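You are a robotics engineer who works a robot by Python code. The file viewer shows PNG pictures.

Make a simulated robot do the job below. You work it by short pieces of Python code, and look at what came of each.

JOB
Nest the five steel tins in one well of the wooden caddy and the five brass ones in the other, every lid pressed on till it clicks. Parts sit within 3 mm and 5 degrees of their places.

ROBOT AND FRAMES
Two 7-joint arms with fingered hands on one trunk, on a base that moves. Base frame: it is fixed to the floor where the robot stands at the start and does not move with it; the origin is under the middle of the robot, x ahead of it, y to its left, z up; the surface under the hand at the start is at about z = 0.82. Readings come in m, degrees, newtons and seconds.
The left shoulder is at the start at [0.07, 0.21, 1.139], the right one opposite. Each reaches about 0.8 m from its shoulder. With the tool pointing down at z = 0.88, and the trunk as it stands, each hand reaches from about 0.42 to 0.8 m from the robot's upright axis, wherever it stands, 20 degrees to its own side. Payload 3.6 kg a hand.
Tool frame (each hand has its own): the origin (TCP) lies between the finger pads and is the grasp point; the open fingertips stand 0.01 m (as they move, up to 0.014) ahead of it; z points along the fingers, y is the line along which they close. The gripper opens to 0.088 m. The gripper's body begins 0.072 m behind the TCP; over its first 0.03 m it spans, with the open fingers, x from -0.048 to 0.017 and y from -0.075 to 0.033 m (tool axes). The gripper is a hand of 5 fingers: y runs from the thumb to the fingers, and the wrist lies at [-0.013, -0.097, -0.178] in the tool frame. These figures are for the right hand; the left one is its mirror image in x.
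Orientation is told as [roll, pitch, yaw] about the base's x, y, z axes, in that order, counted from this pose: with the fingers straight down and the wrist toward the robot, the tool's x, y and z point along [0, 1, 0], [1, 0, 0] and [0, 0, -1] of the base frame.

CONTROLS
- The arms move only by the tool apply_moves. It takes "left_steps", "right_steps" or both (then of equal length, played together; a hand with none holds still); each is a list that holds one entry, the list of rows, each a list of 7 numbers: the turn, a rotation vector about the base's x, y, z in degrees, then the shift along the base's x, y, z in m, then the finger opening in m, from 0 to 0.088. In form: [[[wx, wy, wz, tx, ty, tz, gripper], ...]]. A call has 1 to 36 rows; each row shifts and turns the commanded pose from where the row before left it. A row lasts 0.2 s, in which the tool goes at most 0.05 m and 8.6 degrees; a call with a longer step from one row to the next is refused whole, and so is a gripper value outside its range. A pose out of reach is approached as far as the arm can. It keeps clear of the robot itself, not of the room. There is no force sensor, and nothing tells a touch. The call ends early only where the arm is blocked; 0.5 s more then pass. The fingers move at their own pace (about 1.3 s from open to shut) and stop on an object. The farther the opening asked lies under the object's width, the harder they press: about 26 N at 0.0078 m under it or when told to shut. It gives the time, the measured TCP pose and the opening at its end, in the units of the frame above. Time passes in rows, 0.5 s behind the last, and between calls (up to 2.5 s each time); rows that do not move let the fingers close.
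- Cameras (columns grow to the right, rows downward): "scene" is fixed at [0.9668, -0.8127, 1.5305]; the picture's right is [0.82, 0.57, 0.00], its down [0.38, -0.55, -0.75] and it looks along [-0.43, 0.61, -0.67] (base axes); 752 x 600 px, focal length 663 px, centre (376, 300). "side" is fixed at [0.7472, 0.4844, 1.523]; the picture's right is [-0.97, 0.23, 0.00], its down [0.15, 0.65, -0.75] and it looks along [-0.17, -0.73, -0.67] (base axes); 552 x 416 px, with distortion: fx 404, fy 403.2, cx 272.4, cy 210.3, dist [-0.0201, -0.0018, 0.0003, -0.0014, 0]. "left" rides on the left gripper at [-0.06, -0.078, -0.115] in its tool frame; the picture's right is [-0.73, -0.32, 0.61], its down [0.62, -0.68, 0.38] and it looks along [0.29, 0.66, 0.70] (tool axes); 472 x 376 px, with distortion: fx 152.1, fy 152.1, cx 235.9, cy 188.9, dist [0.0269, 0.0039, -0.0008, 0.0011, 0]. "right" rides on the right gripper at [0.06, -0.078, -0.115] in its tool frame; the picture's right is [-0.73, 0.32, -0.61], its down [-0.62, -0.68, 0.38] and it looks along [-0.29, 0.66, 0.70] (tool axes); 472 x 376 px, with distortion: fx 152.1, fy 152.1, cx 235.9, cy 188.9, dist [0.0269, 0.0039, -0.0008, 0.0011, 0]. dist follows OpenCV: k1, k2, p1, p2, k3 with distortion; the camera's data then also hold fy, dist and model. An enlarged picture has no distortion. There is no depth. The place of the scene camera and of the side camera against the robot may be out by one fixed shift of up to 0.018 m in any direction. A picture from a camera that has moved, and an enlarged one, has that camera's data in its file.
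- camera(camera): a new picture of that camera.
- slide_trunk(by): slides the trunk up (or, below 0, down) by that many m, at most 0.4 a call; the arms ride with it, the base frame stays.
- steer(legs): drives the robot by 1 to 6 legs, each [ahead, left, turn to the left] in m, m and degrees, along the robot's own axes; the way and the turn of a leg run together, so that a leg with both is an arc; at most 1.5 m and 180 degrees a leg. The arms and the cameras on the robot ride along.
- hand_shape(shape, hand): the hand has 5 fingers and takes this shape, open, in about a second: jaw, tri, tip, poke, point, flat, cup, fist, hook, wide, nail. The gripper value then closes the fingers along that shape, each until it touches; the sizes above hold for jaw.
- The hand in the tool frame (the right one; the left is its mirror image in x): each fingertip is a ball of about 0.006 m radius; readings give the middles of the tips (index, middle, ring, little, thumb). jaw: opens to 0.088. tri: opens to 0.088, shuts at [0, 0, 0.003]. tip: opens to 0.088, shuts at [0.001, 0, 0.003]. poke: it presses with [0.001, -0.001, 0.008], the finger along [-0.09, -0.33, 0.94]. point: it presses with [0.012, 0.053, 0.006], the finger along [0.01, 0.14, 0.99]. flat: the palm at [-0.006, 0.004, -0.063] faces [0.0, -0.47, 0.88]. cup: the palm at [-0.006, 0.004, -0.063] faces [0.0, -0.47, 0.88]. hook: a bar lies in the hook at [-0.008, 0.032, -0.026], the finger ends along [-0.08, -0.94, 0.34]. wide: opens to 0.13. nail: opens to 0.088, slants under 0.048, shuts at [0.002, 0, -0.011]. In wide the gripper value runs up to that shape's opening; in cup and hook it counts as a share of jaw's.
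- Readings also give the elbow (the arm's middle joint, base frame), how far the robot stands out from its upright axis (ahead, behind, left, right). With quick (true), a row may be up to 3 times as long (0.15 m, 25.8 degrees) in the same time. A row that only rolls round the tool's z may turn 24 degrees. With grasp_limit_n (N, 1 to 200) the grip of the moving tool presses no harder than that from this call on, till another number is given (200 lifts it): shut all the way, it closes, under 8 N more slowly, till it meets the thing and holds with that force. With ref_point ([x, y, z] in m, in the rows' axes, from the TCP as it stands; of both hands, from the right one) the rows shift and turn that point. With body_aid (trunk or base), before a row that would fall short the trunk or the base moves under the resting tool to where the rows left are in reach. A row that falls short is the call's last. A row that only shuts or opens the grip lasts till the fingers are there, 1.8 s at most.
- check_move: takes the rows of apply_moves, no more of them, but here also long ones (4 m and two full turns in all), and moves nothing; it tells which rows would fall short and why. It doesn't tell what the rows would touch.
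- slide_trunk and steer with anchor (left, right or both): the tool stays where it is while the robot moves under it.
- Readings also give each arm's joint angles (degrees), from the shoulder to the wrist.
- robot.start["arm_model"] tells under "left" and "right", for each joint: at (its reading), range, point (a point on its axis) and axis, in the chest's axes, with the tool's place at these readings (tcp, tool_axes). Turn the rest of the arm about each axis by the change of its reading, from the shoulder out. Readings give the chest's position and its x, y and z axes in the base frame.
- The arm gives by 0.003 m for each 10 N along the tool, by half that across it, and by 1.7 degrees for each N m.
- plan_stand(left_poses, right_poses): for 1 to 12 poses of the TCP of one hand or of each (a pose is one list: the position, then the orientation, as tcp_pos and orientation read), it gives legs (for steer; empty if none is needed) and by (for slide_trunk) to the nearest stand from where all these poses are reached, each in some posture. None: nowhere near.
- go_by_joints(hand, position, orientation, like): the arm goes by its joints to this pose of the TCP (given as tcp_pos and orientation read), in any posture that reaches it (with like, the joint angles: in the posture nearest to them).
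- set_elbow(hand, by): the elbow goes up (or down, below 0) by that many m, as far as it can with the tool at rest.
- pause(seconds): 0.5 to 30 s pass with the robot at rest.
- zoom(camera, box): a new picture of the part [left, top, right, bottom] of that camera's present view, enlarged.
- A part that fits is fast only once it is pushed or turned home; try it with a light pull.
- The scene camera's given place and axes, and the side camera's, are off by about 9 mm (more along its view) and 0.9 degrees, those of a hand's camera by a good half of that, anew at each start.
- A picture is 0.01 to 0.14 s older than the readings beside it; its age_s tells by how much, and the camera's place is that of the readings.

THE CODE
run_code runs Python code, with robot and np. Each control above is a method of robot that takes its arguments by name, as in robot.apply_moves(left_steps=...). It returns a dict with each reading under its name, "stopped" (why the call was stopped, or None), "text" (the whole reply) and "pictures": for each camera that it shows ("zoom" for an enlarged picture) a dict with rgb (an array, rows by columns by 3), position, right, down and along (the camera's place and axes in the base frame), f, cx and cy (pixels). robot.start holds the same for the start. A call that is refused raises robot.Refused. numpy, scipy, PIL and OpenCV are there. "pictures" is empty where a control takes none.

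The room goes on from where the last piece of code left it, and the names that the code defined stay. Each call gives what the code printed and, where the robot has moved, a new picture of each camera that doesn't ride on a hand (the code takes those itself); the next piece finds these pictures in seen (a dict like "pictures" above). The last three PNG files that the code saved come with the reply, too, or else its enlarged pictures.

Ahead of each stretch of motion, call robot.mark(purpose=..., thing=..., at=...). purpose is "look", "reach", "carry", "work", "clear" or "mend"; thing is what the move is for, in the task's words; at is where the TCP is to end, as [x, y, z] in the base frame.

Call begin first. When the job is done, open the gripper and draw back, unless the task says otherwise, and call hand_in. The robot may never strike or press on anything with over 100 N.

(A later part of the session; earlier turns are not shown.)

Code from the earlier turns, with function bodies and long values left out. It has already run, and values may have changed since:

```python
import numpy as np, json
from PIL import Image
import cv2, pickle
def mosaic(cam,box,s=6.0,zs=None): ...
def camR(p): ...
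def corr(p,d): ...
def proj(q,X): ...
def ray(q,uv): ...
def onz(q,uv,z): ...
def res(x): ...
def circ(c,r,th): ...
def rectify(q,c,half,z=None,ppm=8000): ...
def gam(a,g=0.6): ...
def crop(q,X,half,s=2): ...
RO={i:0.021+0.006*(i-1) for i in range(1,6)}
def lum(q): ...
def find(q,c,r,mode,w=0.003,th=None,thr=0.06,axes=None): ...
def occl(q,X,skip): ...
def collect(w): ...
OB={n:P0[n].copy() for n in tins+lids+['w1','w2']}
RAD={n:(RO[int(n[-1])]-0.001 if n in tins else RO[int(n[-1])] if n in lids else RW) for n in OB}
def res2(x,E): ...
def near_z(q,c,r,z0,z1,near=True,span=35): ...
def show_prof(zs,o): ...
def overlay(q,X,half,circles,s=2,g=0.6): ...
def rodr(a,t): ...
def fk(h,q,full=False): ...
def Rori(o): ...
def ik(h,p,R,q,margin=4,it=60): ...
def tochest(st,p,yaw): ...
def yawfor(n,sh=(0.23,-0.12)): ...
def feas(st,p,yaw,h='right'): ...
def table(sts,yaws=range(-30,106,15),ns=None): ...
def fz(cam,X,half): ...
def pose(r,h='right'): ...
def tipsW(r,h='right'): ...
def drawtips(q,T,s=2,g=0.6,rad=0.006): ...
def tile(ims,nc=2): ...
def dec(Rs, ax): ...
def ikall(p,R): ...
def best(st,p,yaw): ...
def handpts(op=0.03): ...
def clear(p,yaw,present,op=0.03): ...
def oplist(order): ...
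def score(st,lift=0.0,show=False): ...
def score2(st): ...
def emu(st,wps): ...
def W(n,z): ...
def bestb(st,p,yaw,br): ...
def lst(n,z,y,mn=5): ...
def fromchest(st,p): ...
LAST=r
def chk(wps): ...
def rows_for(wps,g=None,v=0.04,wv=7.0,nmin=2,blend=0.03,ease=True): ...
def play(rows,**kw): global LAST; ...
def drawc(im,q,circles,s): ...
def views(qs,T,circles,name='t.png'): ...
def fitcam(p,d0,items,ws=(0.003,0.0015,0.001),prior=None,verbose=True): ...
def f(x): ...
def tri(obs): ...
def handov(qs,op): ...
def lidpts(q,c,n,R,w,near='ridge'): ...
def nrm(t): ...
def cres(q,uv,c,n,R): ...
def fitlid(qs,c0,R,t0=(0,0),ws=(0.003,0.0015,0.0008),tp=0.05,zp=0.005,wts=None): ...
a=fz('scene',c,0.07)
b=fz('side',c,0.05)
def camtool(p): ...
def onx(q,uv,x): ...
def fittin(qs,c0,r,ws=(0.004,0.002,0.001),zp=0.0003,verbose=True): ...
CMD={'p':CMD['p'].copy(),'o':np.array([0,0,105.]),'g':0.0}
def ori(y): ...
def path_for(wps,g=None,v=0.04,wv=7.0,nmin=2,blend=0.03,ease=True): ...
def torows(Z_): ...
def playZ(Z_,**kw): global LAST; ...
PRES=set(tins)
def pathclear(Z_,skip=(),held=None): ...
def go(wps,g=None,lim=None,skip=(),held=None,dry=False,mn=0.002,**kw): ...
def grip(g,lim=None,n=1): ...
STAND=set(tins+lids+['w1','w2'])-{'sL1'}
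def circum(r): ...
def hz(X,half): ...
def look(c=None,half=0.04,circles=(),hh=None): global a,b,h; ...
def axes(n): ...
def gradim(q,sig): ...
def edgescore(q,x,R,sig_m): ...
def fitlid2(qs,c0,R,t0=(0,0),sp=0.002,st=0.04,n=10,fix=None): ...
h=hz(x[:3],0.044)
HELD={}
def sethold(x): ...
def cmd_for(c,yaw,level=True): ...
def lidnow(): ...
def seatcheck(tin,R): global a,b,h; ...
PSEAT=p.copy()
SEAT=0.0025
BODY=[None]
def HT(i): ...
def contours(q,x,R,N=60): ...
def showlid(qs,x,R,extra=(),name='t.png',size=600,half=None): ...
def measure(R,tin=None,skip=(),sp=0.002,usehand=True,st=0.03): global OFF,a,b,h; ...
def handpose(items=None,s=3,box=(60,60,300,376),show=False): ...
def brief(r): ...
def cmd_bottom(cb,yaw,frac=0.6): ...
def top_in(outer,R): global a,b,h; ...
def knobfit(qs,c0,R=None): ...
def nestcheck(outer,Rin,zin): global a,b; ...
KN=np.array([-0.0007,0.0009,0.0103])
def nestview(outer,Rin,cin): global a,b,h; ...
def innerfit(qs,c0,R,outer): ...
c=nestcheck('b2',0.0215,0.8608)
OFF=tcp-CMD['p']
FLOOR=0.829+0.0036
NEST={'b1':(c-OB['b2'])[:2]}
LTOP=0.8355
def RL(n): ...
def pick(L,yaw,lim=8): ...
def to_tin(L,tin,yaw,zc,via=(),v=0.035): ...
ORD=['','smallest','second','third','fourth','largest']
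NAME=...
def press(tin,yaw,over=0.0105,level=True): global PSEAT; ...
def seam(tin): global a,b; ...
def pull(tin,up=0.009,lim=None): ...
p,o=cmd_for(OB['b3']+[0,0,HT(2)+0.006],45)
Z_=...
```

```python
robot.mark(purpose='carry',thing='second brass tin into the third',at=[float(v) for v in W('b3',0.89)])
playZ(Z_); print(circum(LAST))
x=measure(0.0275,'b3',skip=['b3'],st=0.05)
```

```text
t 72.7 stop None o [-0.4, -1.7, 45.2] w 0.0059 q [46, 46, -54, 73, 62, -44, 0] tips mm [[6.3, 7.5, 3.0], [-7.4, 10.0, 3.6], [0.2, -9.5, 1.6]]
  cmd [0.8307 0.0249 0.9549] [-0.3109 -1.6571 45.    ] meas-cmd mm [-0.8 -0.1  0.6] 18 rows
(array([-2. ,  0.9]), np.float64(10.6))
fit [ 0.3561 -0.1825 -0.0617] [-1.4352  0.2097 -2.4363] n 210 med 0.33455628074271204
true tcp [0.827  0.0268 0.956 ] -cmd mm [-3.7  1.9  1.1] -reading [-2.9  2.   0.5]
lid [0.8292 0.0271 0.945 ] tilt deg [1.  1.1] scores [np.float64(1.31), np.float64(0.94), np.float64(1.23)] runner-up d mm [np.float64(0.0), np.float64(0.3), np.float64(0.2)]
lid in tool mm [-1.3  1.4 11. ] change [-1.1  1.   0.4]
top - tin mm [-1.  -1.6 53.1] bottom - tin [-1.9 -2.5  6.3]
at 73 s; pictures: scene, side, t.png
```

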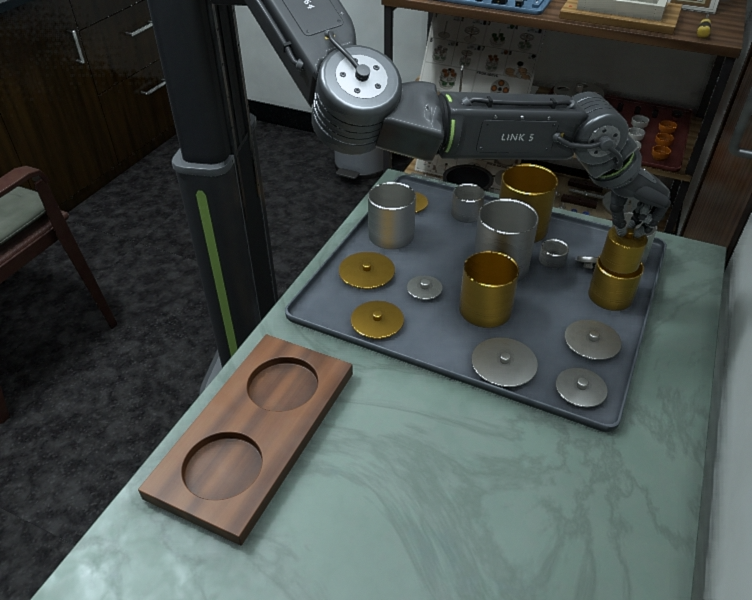

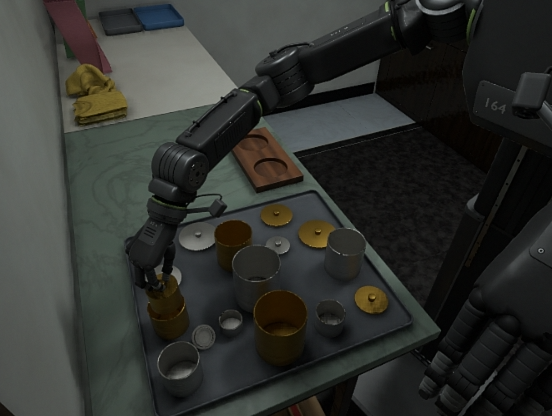

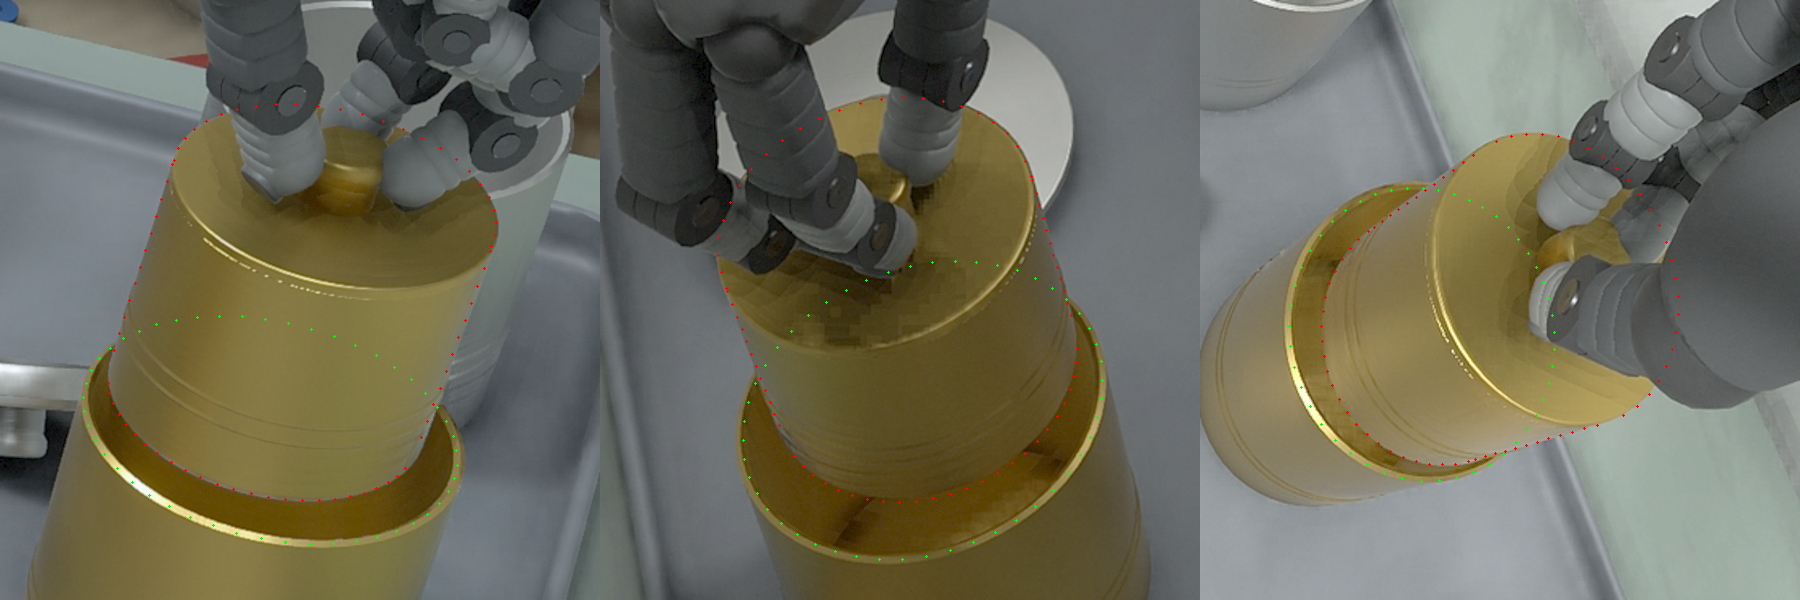

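```python
def lower_in(tin,outer,yaw,gap=0.0015,aim=(0,0)):
    t=fittin([a,b],OB[outer],RAD[outer],ws=(0.0015,0.001),zp=1e-5); print('outer',np.round((t-OB[outer])*1000,1))
    p,o=cmd_bottom(np.r_[OB[outer][:2]+aim,FLOOR+gap],yaw,frac=0.7)
    go([(np.r_[p[:2],CMD['p'][2]-0.005],o),(p,o)],v=0.011,blend=0.003,skip=[outer])
    return incheck(tin,outer)
def incheck(tin,outer):
    global OFF
    tcp,Rt,qh=handpose(STAND-{outer}); OFF=tcp-CMD['p']
    nestview(outer,RL(tin),lidnow()[:3])
    c=innerfit([a,b,h],lidnow()[:3],RL(tin),outer); print('over floor mm',round((c[2]-HT(int(tin[1]))-FLOOR)*1000,1)); return c
c=lower_in('b2','b3',45)
```

```text
tin [0.8306 0.0288 0.8919] inl 79 / 100
outer [ 0.3  0.1 -0. ]
clear (np.float64(0.0544), 's3', array([0.8318, 0.0266, 0.8908])) 
t 74.7 stop None o [0.0, -2.7, 45.2] w 0.0058 q [42, 40, -54, 62, 64, -36, -8] tips mm [[6.3, 7.5, 3.0], [-7.4, 10.0, 3.6], [-1.1, -8.6, 2.6]]
  cmd [0.8318 0.0266 0.8908] [-0.279  -2.7187 45.    ] meas-cmd mm [-0.6  1.  -0.3] 8 rows
fit [ 0.1669 -0.085  -0.1278] [-0.3672 -1.1404 -0.4371] n 168 med 0.5155702438476351
true tcp [0.8277 0.0291 0.8924] -cmd mm [-4.2  2.5  1.6] -reading [-3.5  1.5  1.9]
tin [0.8304 0.0288 0.8919] inl 112 / 156
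outer moved [0.2 0.1 0. ]
inner(model) - outer [ -0.4   0.7 -10.4]
inner - outer mm [ -0.4   0.8 -10.3] [np.float64(0.17), np.float64(0.17), np.float64(0.23)]
over floor mm 2.2
at 75 s; pictures: scene, side, t.png
```

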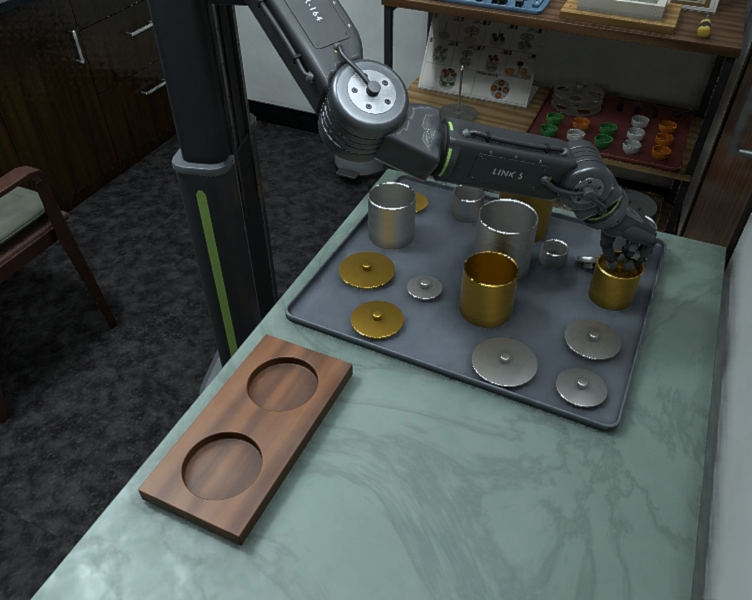

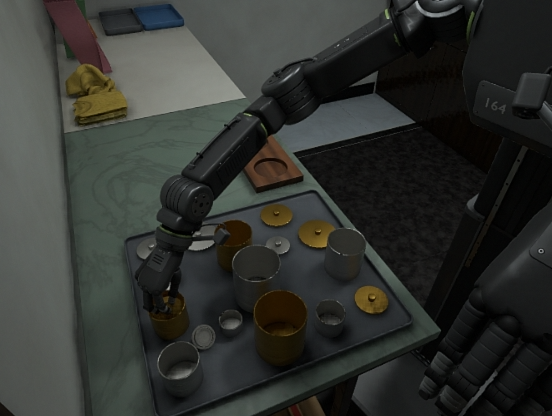

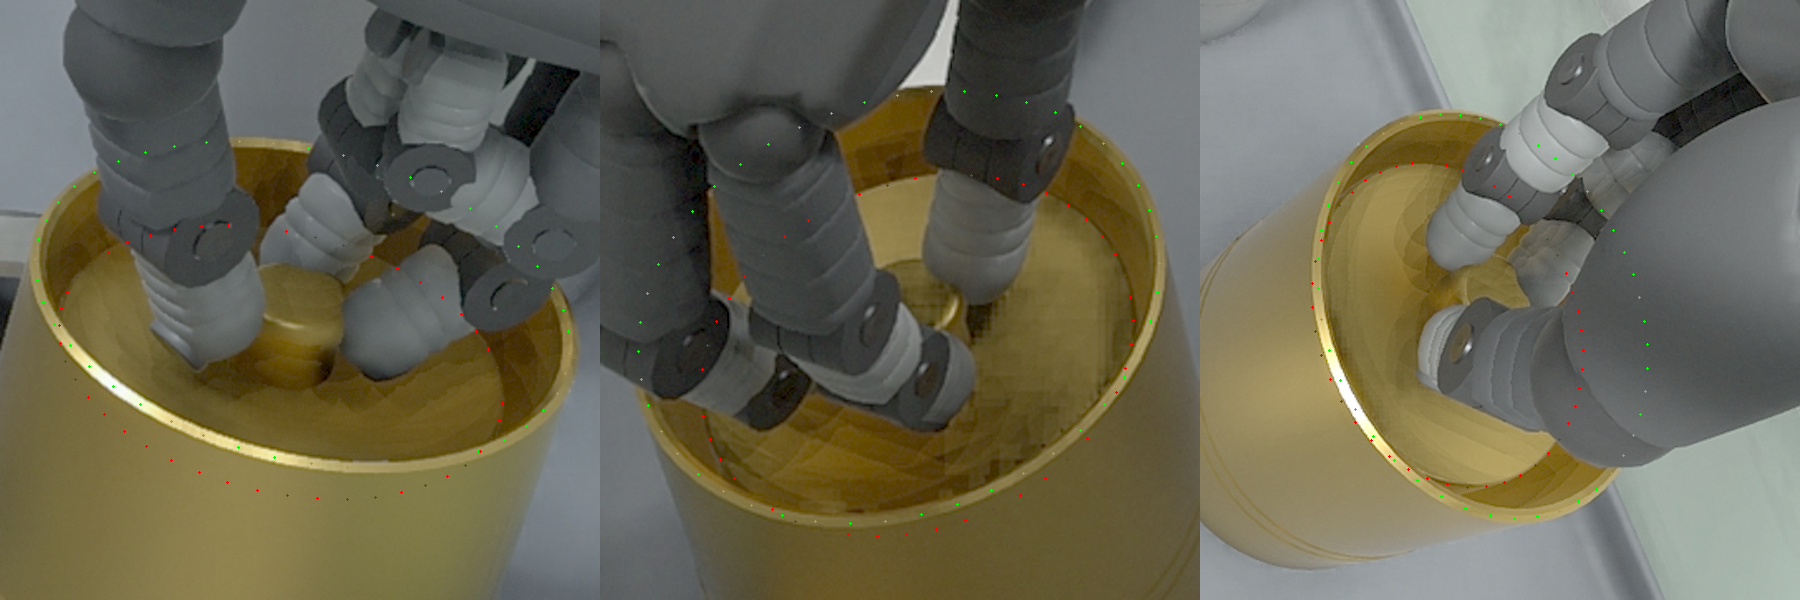

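```python
def set_release(tin,outer,c,aim=(0,0),g=0.016,extra=0.0004):
    H=HT(int(tin[1])); n=nrm(lidnow()[3:]); cb=c-H*n
    d=np.r_[OB[outer][:2]+aim-cb[:2],FLOOR-cb[2]-extra]; print('last move mm',np.round(d*1000,1))
    Z_=path_for([(CMD['p']+[d[0],d[1],d[2]*0.3],CMD['o']),(CMD['p']+d,CMD['o'])],v=0.002,blend=0.001)
    Zr=np.array([Z_[-1]]*2); Zr[1,6]=g
    playZ(np.vstack([Z_,Zr]))
def to_lid(L,yaw,zc,frm,via=(),off=(-0.0015,0.0035,0.0012),zh=0.862):
    global OFF
    OFF=np.array(off); p=W(L,zh)-OFF-Rori(ori(yaw))@(KN*[1,1,0]); g0=CMD['g']; y0=CMD['o'][2]
    robot.mark(purpose='reach',thing='knob of the '+NAME[L],at=[float(v) for v in W(L,0.844)])
    wp=[(CMD['p']+[0,0,0.02],CMD['o']),(np.r_[CMD['p'][:2],max(zc,CMD['p'][2]+0.03)],y0)]+list(via)+[(np.r_[p[:2],zc],yaw),(p,yaw)]
    go(wp,g=[g0,g0+0.002]+[0.024]*(len(wp)-2),blend=[0.005]+[0.04]*(len(wp)-2),skip=[frm],v=0.045)
    tcp,Rt,qh=handpose(); OFF=tcp-CMD['p']
set_release('b2','b3',c)
to_lid('bL3',55,0.965,'b3')
c=nestcheck('b3',0.0275,FLOOR+HT(2))
```

```text
last move mm [ 0.7 -0.5 -2.6]
t 76.6 stop None o [-0.1, -2.8, 45.2] w 0.0158 q [42, 40, -54, 61, 64, -35, -9] tips mm [[7.1, 13.0, 2.8], [-7.5, 14.5, 3.4], [-0.2, -14.9, 1.5]]
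  cmd [0.8325 0.0261 0.8882] [-0.279  -2.7187 45.    ] meas-cmd mm [-1.   0.6  0.3] 5 rows
clear (np.float64(0.0268), 's5', array([0.6444, 0.0448, 0.965 ])) 
t 80.7 stop None o [-0.1, -2.6, 54.8] w 0.0232 q [2, 47, -66, 126, -11, -55, 52] tips mm [[8.2, 18.1, 4.1], [-6.5, 17.9, 2.7], [-0.2, -17.7, 2.3]]
  cmd [0.4369 0.0654 0.8608] [ 0.  -2.5 55. ] meas-cmd mm [-2.7  1.6 -0.7] 15 rows
fit [-0.0229 -0.0175 -0.2648] [-1.3979 -0.4318 -0.9999] n 49 med 0.29809072674689474
true tcp [0.4336 0.0692 0.8619] -cmd mm [-3.3  3.8  1.2] -reading [-0.6  2.2  1.8]
tin [0.8305 0.0288 0.8919] inl 117 / 143
outer moved [0. 0. 0.]
inner - outer mm [  0.4  -0.6 -12. ] z 0.8799124291825473 score 3.77
at 81 s; pictures: scene, side, t.png
```

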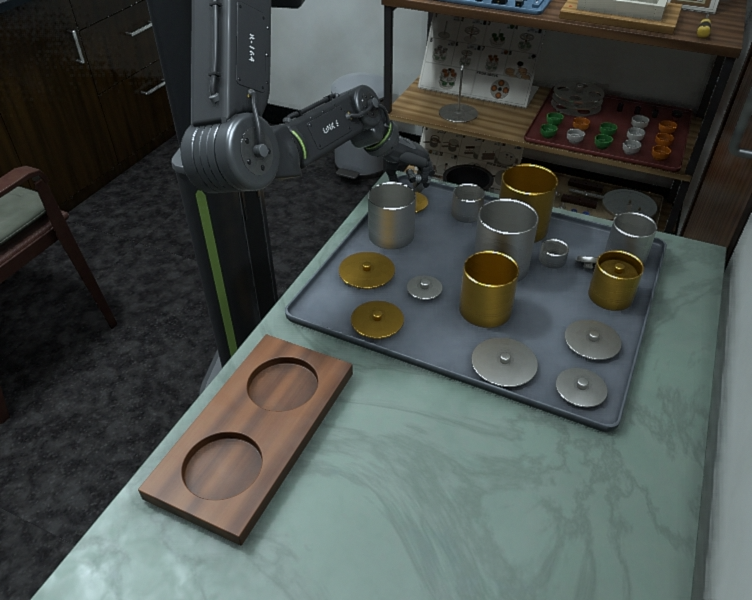

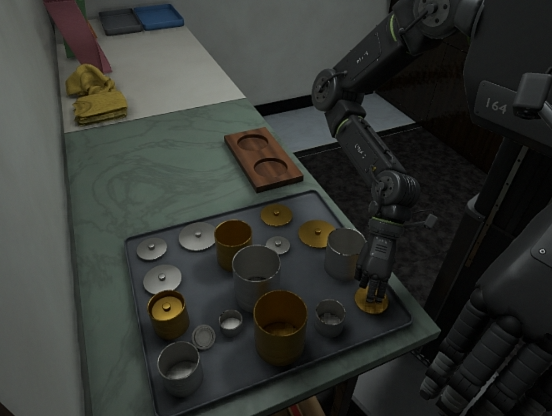

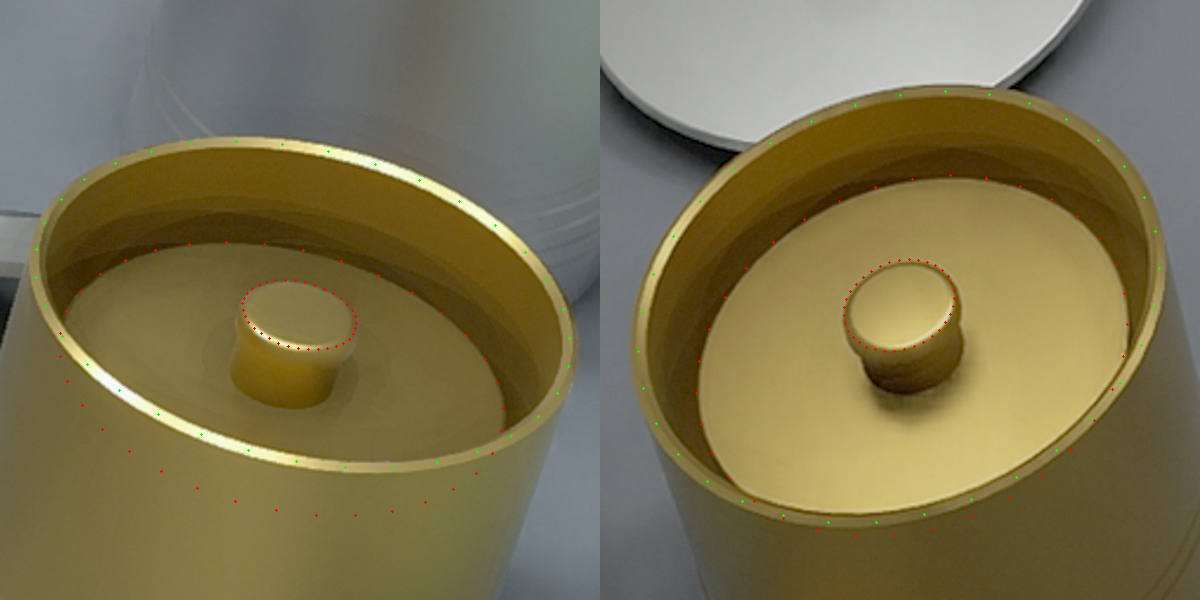

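```python
NEST['b2']=(c-OB['b3'])[:2]; FLOOR=0.829+0.0039
def pick(L,yaw,lim=9,dz=-0.0018):
    o=ori(yaw); p=np.r_[OB[L][:2],LTOP+dz]-Rori(o)@KN-OFF
    go([(np.r_[p[:2],CMD['p'][2]-0.005],o),(p,o)],g=0.022,v=0.010,blend=0.003)
    grip(0.0,lim=lim); cc=circum(LAST); print('circum',cc)
    HELD['c']=KN.copy(); HELD['n']=Rori(o).T@np.array([0,0,1.]); BODY[0]=None; STAND.discard(L)
    assert 0.003<LAST['right_width']<0.012 and 9.8<cc[1]<14, 'grip doubtful'
pick('bL3',55)
OFF=np.array([-0.003,0.002,0.001])
x=to_tin('bL3','b3',45,0.965)
```

```text
clear (np.float64(0.018), 's4', array([0.4385, 0.0647, 0.8428])) 
t 81.7 stop None o [-0.1, -2.6, 54.8] w 0.0222 q [3, 47, -67, 122, -12, -52, 54] tips mm [[8.1, 17.3, 3.7], [-7.0, 17.4, 3.1], [0.1, -16.9, 1.8]]
  cmd [0.4385 0.0647 0.8428] [ 0.  -2.5 55. ] meas-cmd mm [-1.3  0.6  0.3] 4 rows
t 83.0 stop None o [0.0, -2.5, 54.8] w 0.0098 q [3, 47, -67, 122, -12, -52, 54] tips mm [[7.3, 10.5, 3.3], [-7.6, 11.1, 3.1], [-0.3, -11.0, 2.6]]
  cmd [0.4385 0.0647 0.8428] [ 0.  -2.5 55. ] meas-cmd mm [-1.4  0.2  0.2] 1 rows
circum (array([-0.5,  1.2]), np.float64(12.2))
clear (np.float64(0.0169), 's4', array([0.4385, 0.0647, 0.8428])) (np.float64(0.0183), 's5', array([0.7204, 0.0372, 0.965 ]))
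t 88.0 stop None o [0.0, -2.7, 45.1] w 0.0085 q [44, 42, -54, 67, 62, -39, -4] tips mm [[7.8, 10.3, 2.7], [-6.8, 9.7, 2.5], [0.2, -9.6, 2.0]]
  cmd [0.832  0.0264 0.9141] [-0.  -2.5 45. ] meas-cmd mm [-1.7  2.3  1.1] 18 rows
fit [ 0.1859 -0.1828 -0.0255] [-1.8539 -2.6798 -0.5709] n 181 med 0.4223360224157743
true tcp [0.8276 0.0306 0.9156] -cmd mm [-4.4  4.2  1.5] -reading [-2.7  1.9  0.4]
lid [0.8288 0.0322 0.9053] tilt deg [0.3 0.7] scores [np.float64(0.62), np.float64(0.66), np.float64(0.49)] runner-up d mm [np.float64(0.0), np.float64(0.0), np.float64(0.0)]
lid in tool mm [ 0.3  1.6 10.4] change [1.  0.7 0.1]
top - tin mm [-1.7  3.4 13.4] bottom - tin [-1.7  3.3  5.4]
at 88 s; pictures: scene, side, t.png
```

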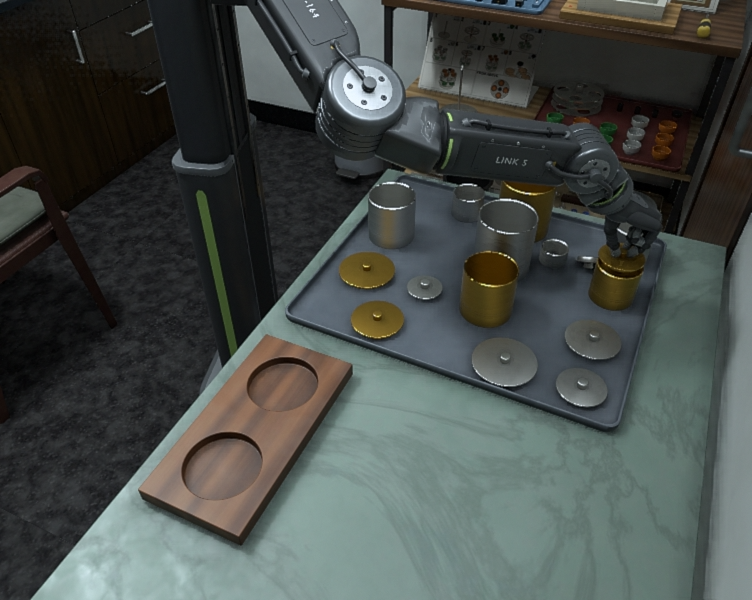

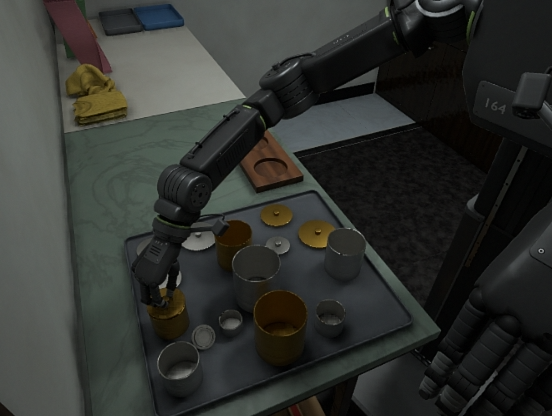

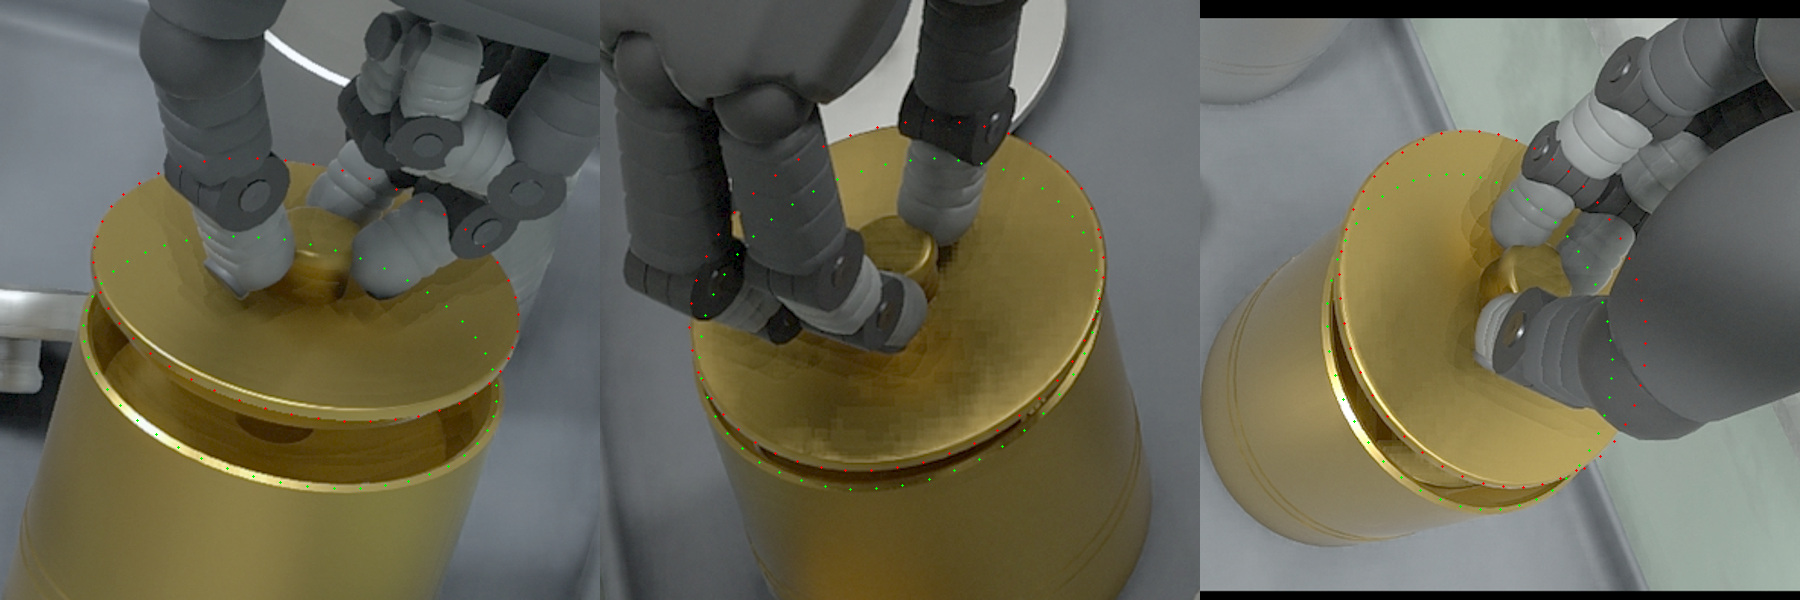

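```python
OFF=OFF+[0.0002,-0.0004,0]
press('b3',45)
```

```text
t 90.1 stop None o [0.5, -3.2, 45.0] w 0.0104 q [43, 40, -53, 62, 66, -36, -10] tips mm [[7.6, 9.1, 3.6], [-7.7, 9.8, 2.0], [-0.6, -10.5, 2.3]]
  cmd [0.8334 0.0232 0.8923] [ 0.2287 -3.1915 45.    ] meas-cmd mm [-1.9  0.9  9.7] 9 rows
at 90 s; pictures: scene, side, t2.png
```

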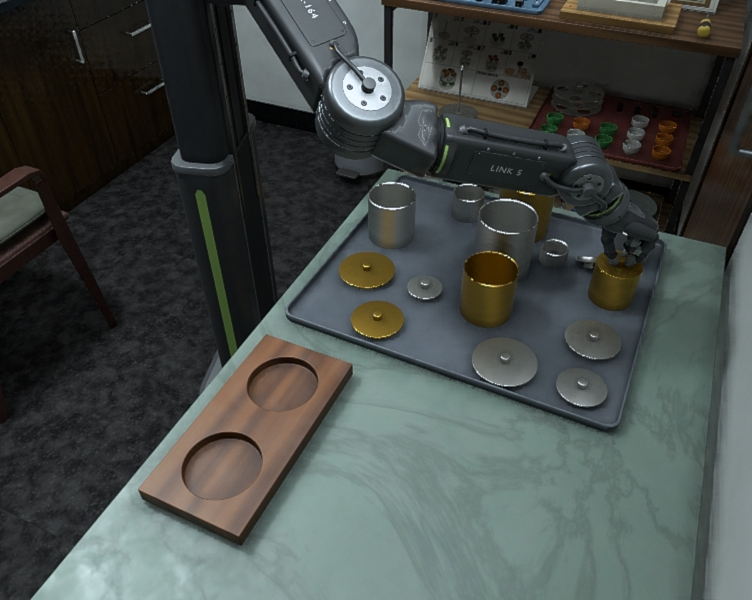

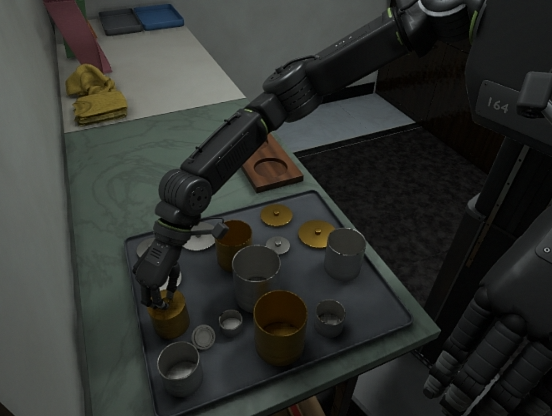

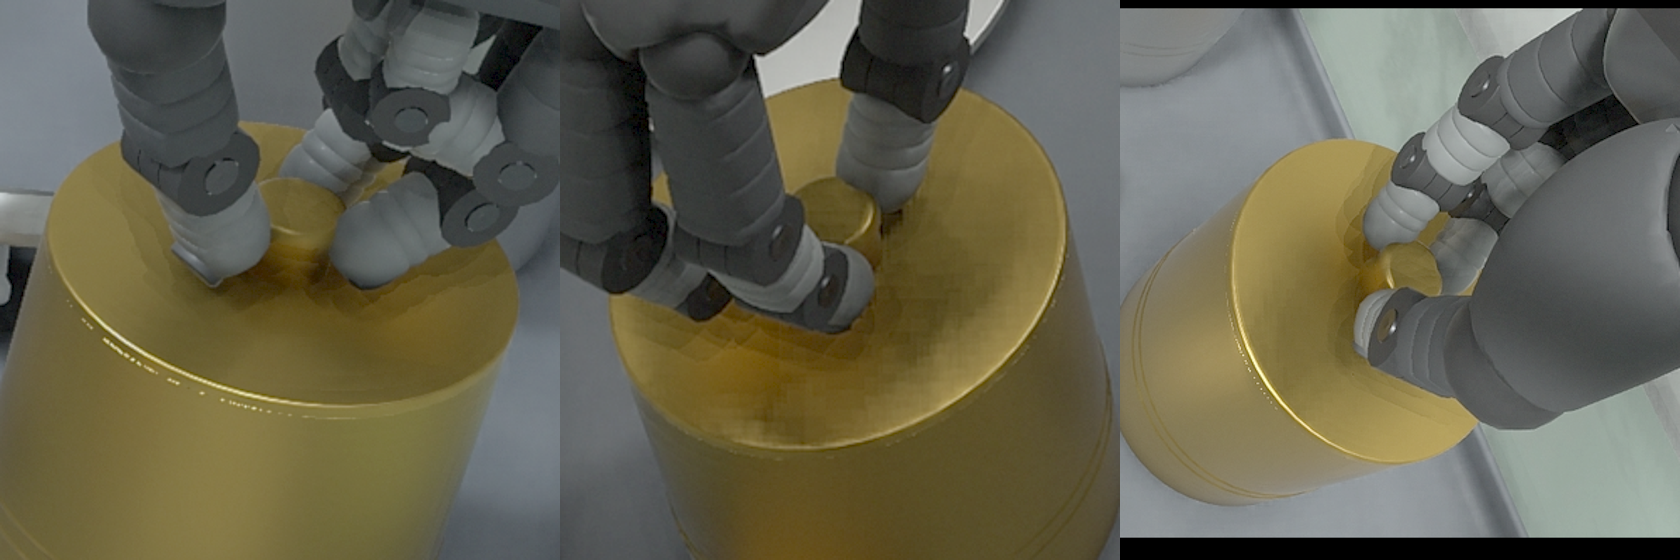

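```python
x=pull('b3',lim=12); print(circum(LAST))
def gripshot():
    return robot.zoom(camera='right',box=[192,188,272,252])['pictures']['zoom']
def slip(p0,p1):
    g0,g1=[cv2.GaussianBlur(cv2.cvtColor(p['rgb'],cv2.COLOR_RGB2GRAY).astype(np.float32),(0,0),1.2) for p in (p0,p1)]
    return g0,g1
G0=gripshot(); r=robot.pause(seconds=2); G1=gripshot(); brief(r)
h2=hz(lidnow()[:3]-[0,0,BODY[0]/2],RL('b3')*1.2+0.025+BODY[0]*0.4)
x0=fitlid2([h],x[:3],RL('b3'),t0=x[3:],sp=0.0005,st=0.02,n=2); x1=fitlid2([h2],x0[:3],RL('b3'),t0=x0[3:],sp=0.0005,st=0.02,n=2); print('creep mm',(x1-x0)[:3]*1000)
d=np.clip(128+3*(G1['rgb'].astype(int)-G0['rgb']),0,255).astype(np.uint8)
Image.fromarray(np.hstack([gam(G0['rgb']),gam(G1['rgb']),d])).save('t2.png')
```

```text
t 91.6 stop None o [0.5, -3.1, 45.0] w 0.0097 q [44, 43, -55, 66, 65, -37, -6] tips mm [[7.6, 8.3, 2.1], [-7.7, 8.7, 2.1], [-0.6, -10.5, 2.3]]
  cmd [0.8334 0.0232 0.9118] [ 0.2287 -3.1915 45.    ] meas-cmd mm [-2.3  0.3 -0.9] 6 rows
fit [ 0.0324 -0.2421  0.0345] [-0.5667  2.0573  0.3534] n 185 med 0.5456401759661449
true tcp [0.8295 0.0252 0.9122] -cmd mm [-3.9  1.9  0.4] -reading [-1.6  1.7  1.3]
lid [0.8307 0.0267 0.902 ] tilt deg [0.1 1. ] scores [np.float64(1.25), np.float64(1.21), np.float64(0.84)] runner-up d mm [np.float64(0.0), np.float64(0.0), np.float64(0.0)]
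lid in tool mm [ 0.3  1.4 10.3] change [-0.1 -0.2  0.2]
(array([-0.3,  0.5]), np.float64(11.0))
t 93.6 stop None o [0.6, -3.1, 45.0] w 0.0097 q [44, 43, -55, 66, 65, -37, -6] tips mm [[7.6, 8.3, 2.1], [-7.7, 8.7, 2.1], [-0.6, -10.5, 2.3]]
lid [0.8306 0.0268 0.9019] tilt deg [0.1 1.1] scores [np.float64(0.85)] runner-up d mm [np.float64(0.0)]
lid [0.8308 0.0268 0.902 ] tilt deg [0.4 1. ] scores [np.float64(0.84)] runner-up d mm [np.float64(0.2)]
creep mm [0.1888 0.0046 0.0307]
at 94 s; pictures: scene, side, t.png, t2.png
```

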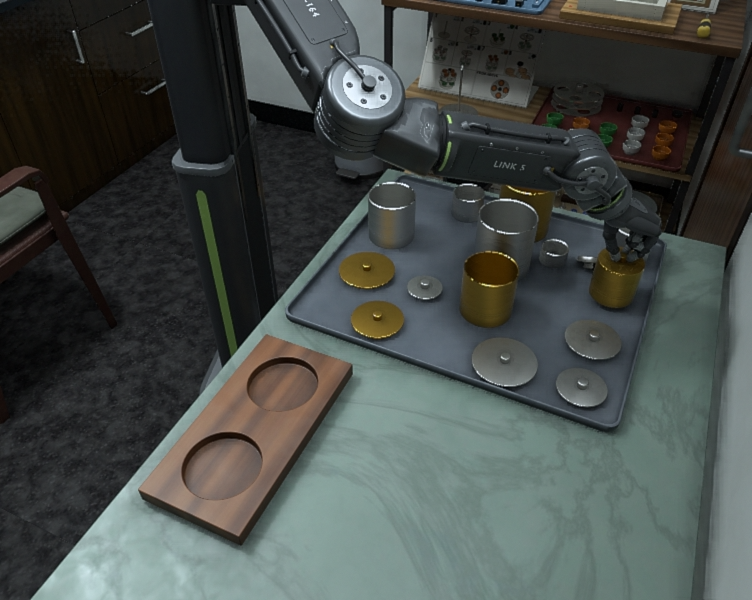

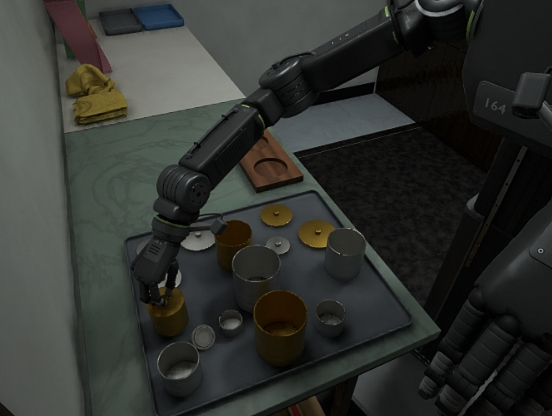

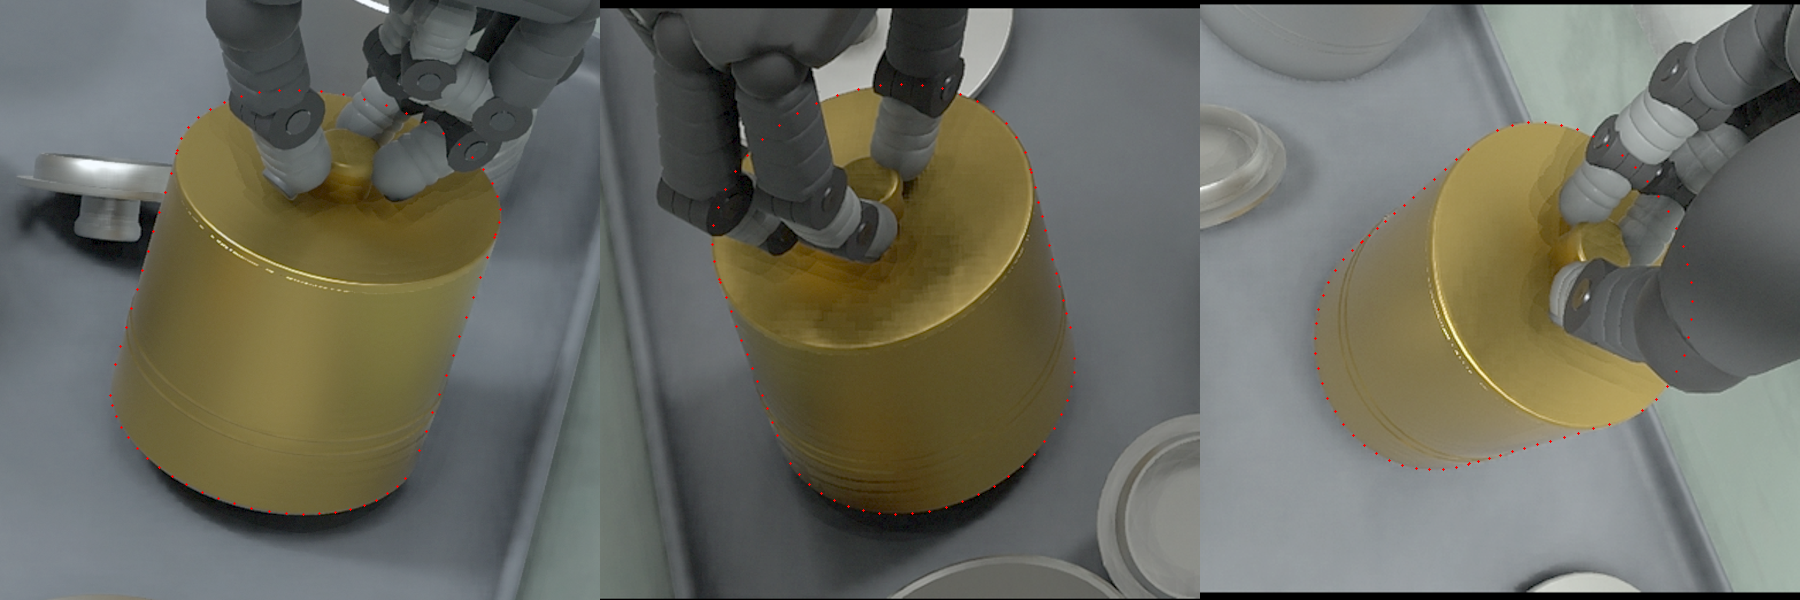

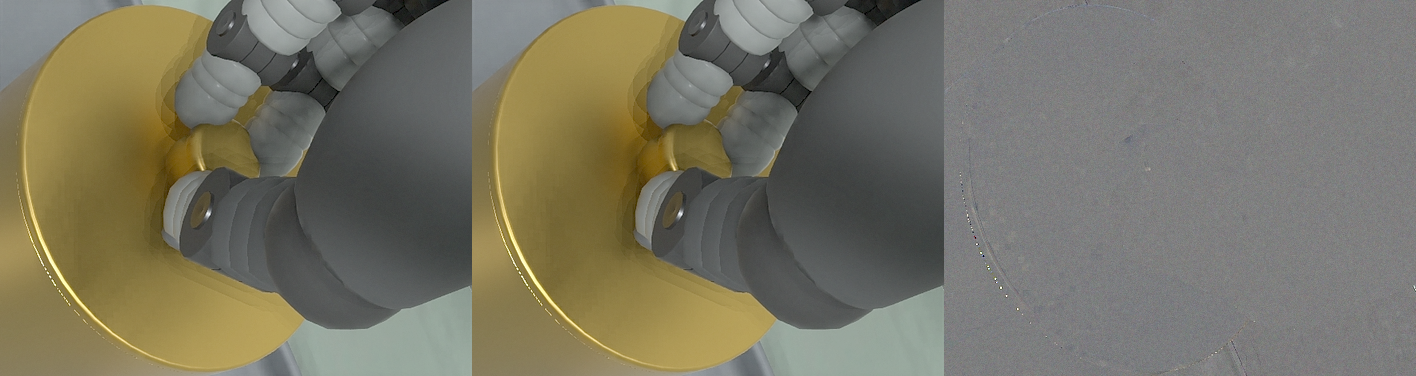

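```python
def carry(tin,outer,yaw,wps,blend=0.04,v=0.026):
    i=int(tin[1]); STAND.discard(tin); PRES.discard(tin)
    p,o=cmd_for(OB[outer]+[0,0,HT(i)+0.007],yaw)
    robot.mark(purpose='carry',thing=NAME[tin]+' into the '+(NAME.get(outer) or 'well'),at=[float(v_) for v_ in p-[0,0,HT(i)+0.02]])
    w=[(np.array(q,float),y) for q,y in wps(CMD['p'],p,o)]
    go(w+[(p,o)],blend=blend,held=(RL(tin),HT(i)+0.0125),v=v)
    print(circum(LAST)); assert LAST['right_width']>0.003,'lost'
    return measure(RL(tin),outer,skip=[outer],st=0.04)
x=carry('b3','b4',55,lambda s,p,o:[(np.r_[s[:2]+[-0.01,-0.02],0.995],CMD['o']),(np.r_[p[:2],1.008],o)],blend=[0.05,0.008])
```

```text
clear (np.float64(0.0649), 's3', array([0.8334, 0.0232, 0.9118])) (np.float64(0.0047), 'b4', array([ 0.6864, -0.1117,  0.9924]))
t 96.7 stop None o [0.9, -4.1, 55.0] w 0.0096 q [22, 88, -52, 112, 83, -22, -8] tips mm [[7.6, 8.3, 2.1], [-7.3, 8.1, 3.1], [-0.6, -10.5, 2.3]]
  cmd [ 0.6864 -0.1117  0.9924] [ 0.8405 -3.9749 55.    ] meas-cmd mm [-3.5 -1.1 -1. ] 13 rows
(array([0.3, 0.3]), np.float64(10.8))
fit [0.0626 0.051  0.0253] [-0.3514  0.5863 -1.0705] n 469 med 0.3745387644882594
true tcp [ 0.6815 -0.1108  0.9929] -cmd mm [-4.9  0.9  0.5] -reading [-1.4  2.   1.5]
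lid [ 0.6827 -0.1089  0.9822] tilt deg [ 0.6 -0.2] scores [np.float64(1.2), np.float64(1.37), np.float64(1.18)] runner-up d mm [np.float64(0.2), np.float64(0.0), np.float64(0.0)]
lid in tool mm [ 0.   1.5 10.8] change [-0.2  0.1  0.5]
top - tin mm [-0.7 -1.  71.9] bottom - tin [-1.4 -0.8  6.6]
at 97 s; pictures: scene, side, t.png
```

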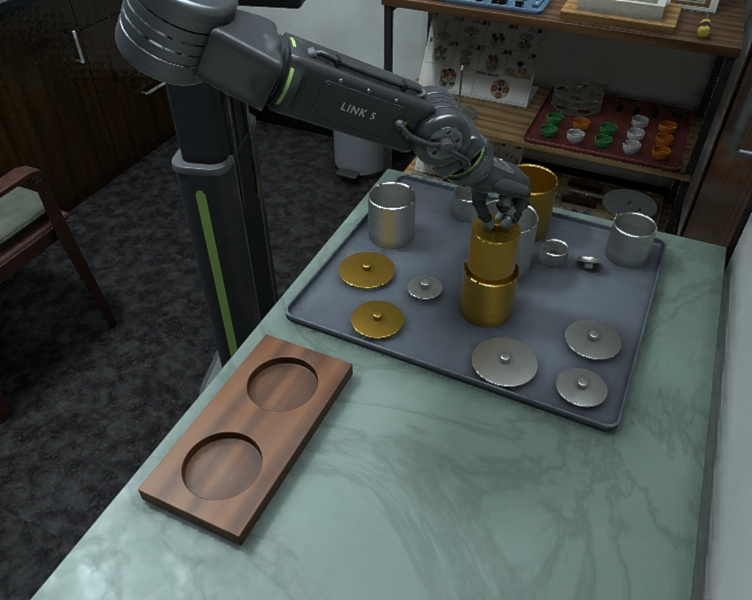

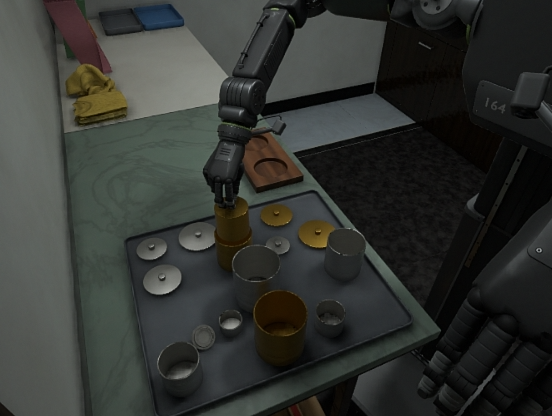

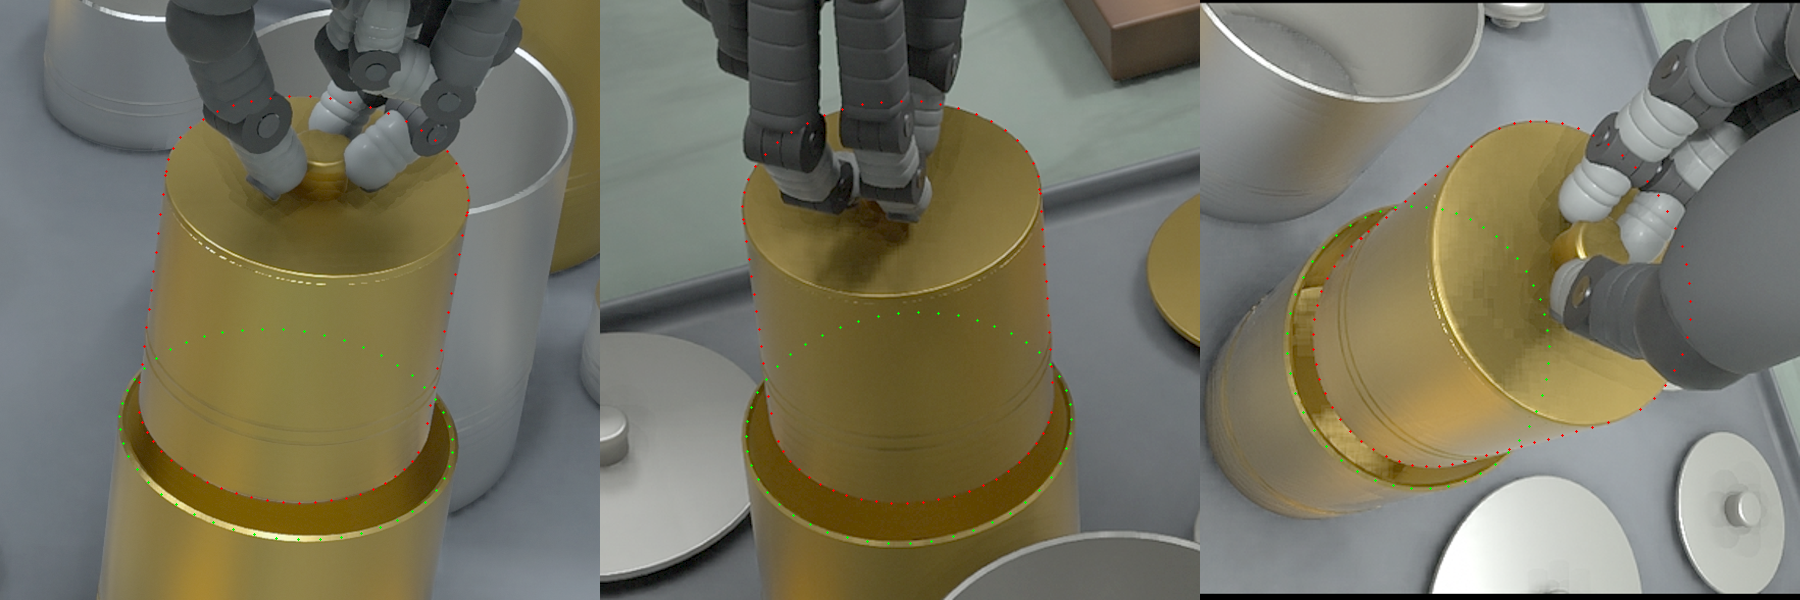

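```python
OFF=OFF+[0.0008,0.0008,0.0003]
c=lower_in('b3','b4',55)
```

```text
tin [ 0.6836 -0.1074  0.9104] inl 66 / 85
outer [0.3 0.4 0. ]
clear (np.float64(0.0376), 's5', array([ 0.6864, -0.1116,  0.9095])) 
t 99.3 stop None o [0.5, -4.2, 55.2] w 0.0077 q [18, 77, -56, 101, 79, -17, -14] tips mm [[7.7, 10.0, 3.2], [-7.8, 9.8, 2.8], [-1.2, -9.1, 2.2]]
  cmd [ 0.6864 -0.1116  0.9095] [ 0.408  -4.0811 55.    ] meas-cmd mm [ 0.2 -1.7  0.9] 10 rows
fit [ 0.0755 -0.2064 -0.0565] [ 1.6733  0.1778 -0.2679] n 346 med 0.49201083363634224
true tcp [ 0.6839 -0.1107  0.9117] -cmd mm [-2.5  0.8  2.2] -reading [-2.7  2.6  1.3]
tin [ 0.6832 -0.1076  0.9104] inl 81 / 132
outer moved [-0.1  0.2 -0. ]
inner(model) - outer [ 1.9 -1.1 -9.3]
inner - outer mm [ 2.2 -0.4 -9.7] [np.float64(0.22), np.float64(0.28), np.float64(0.41)]
over floor mm 2.6
at 99 s; pictures: scene, side, t.png
```

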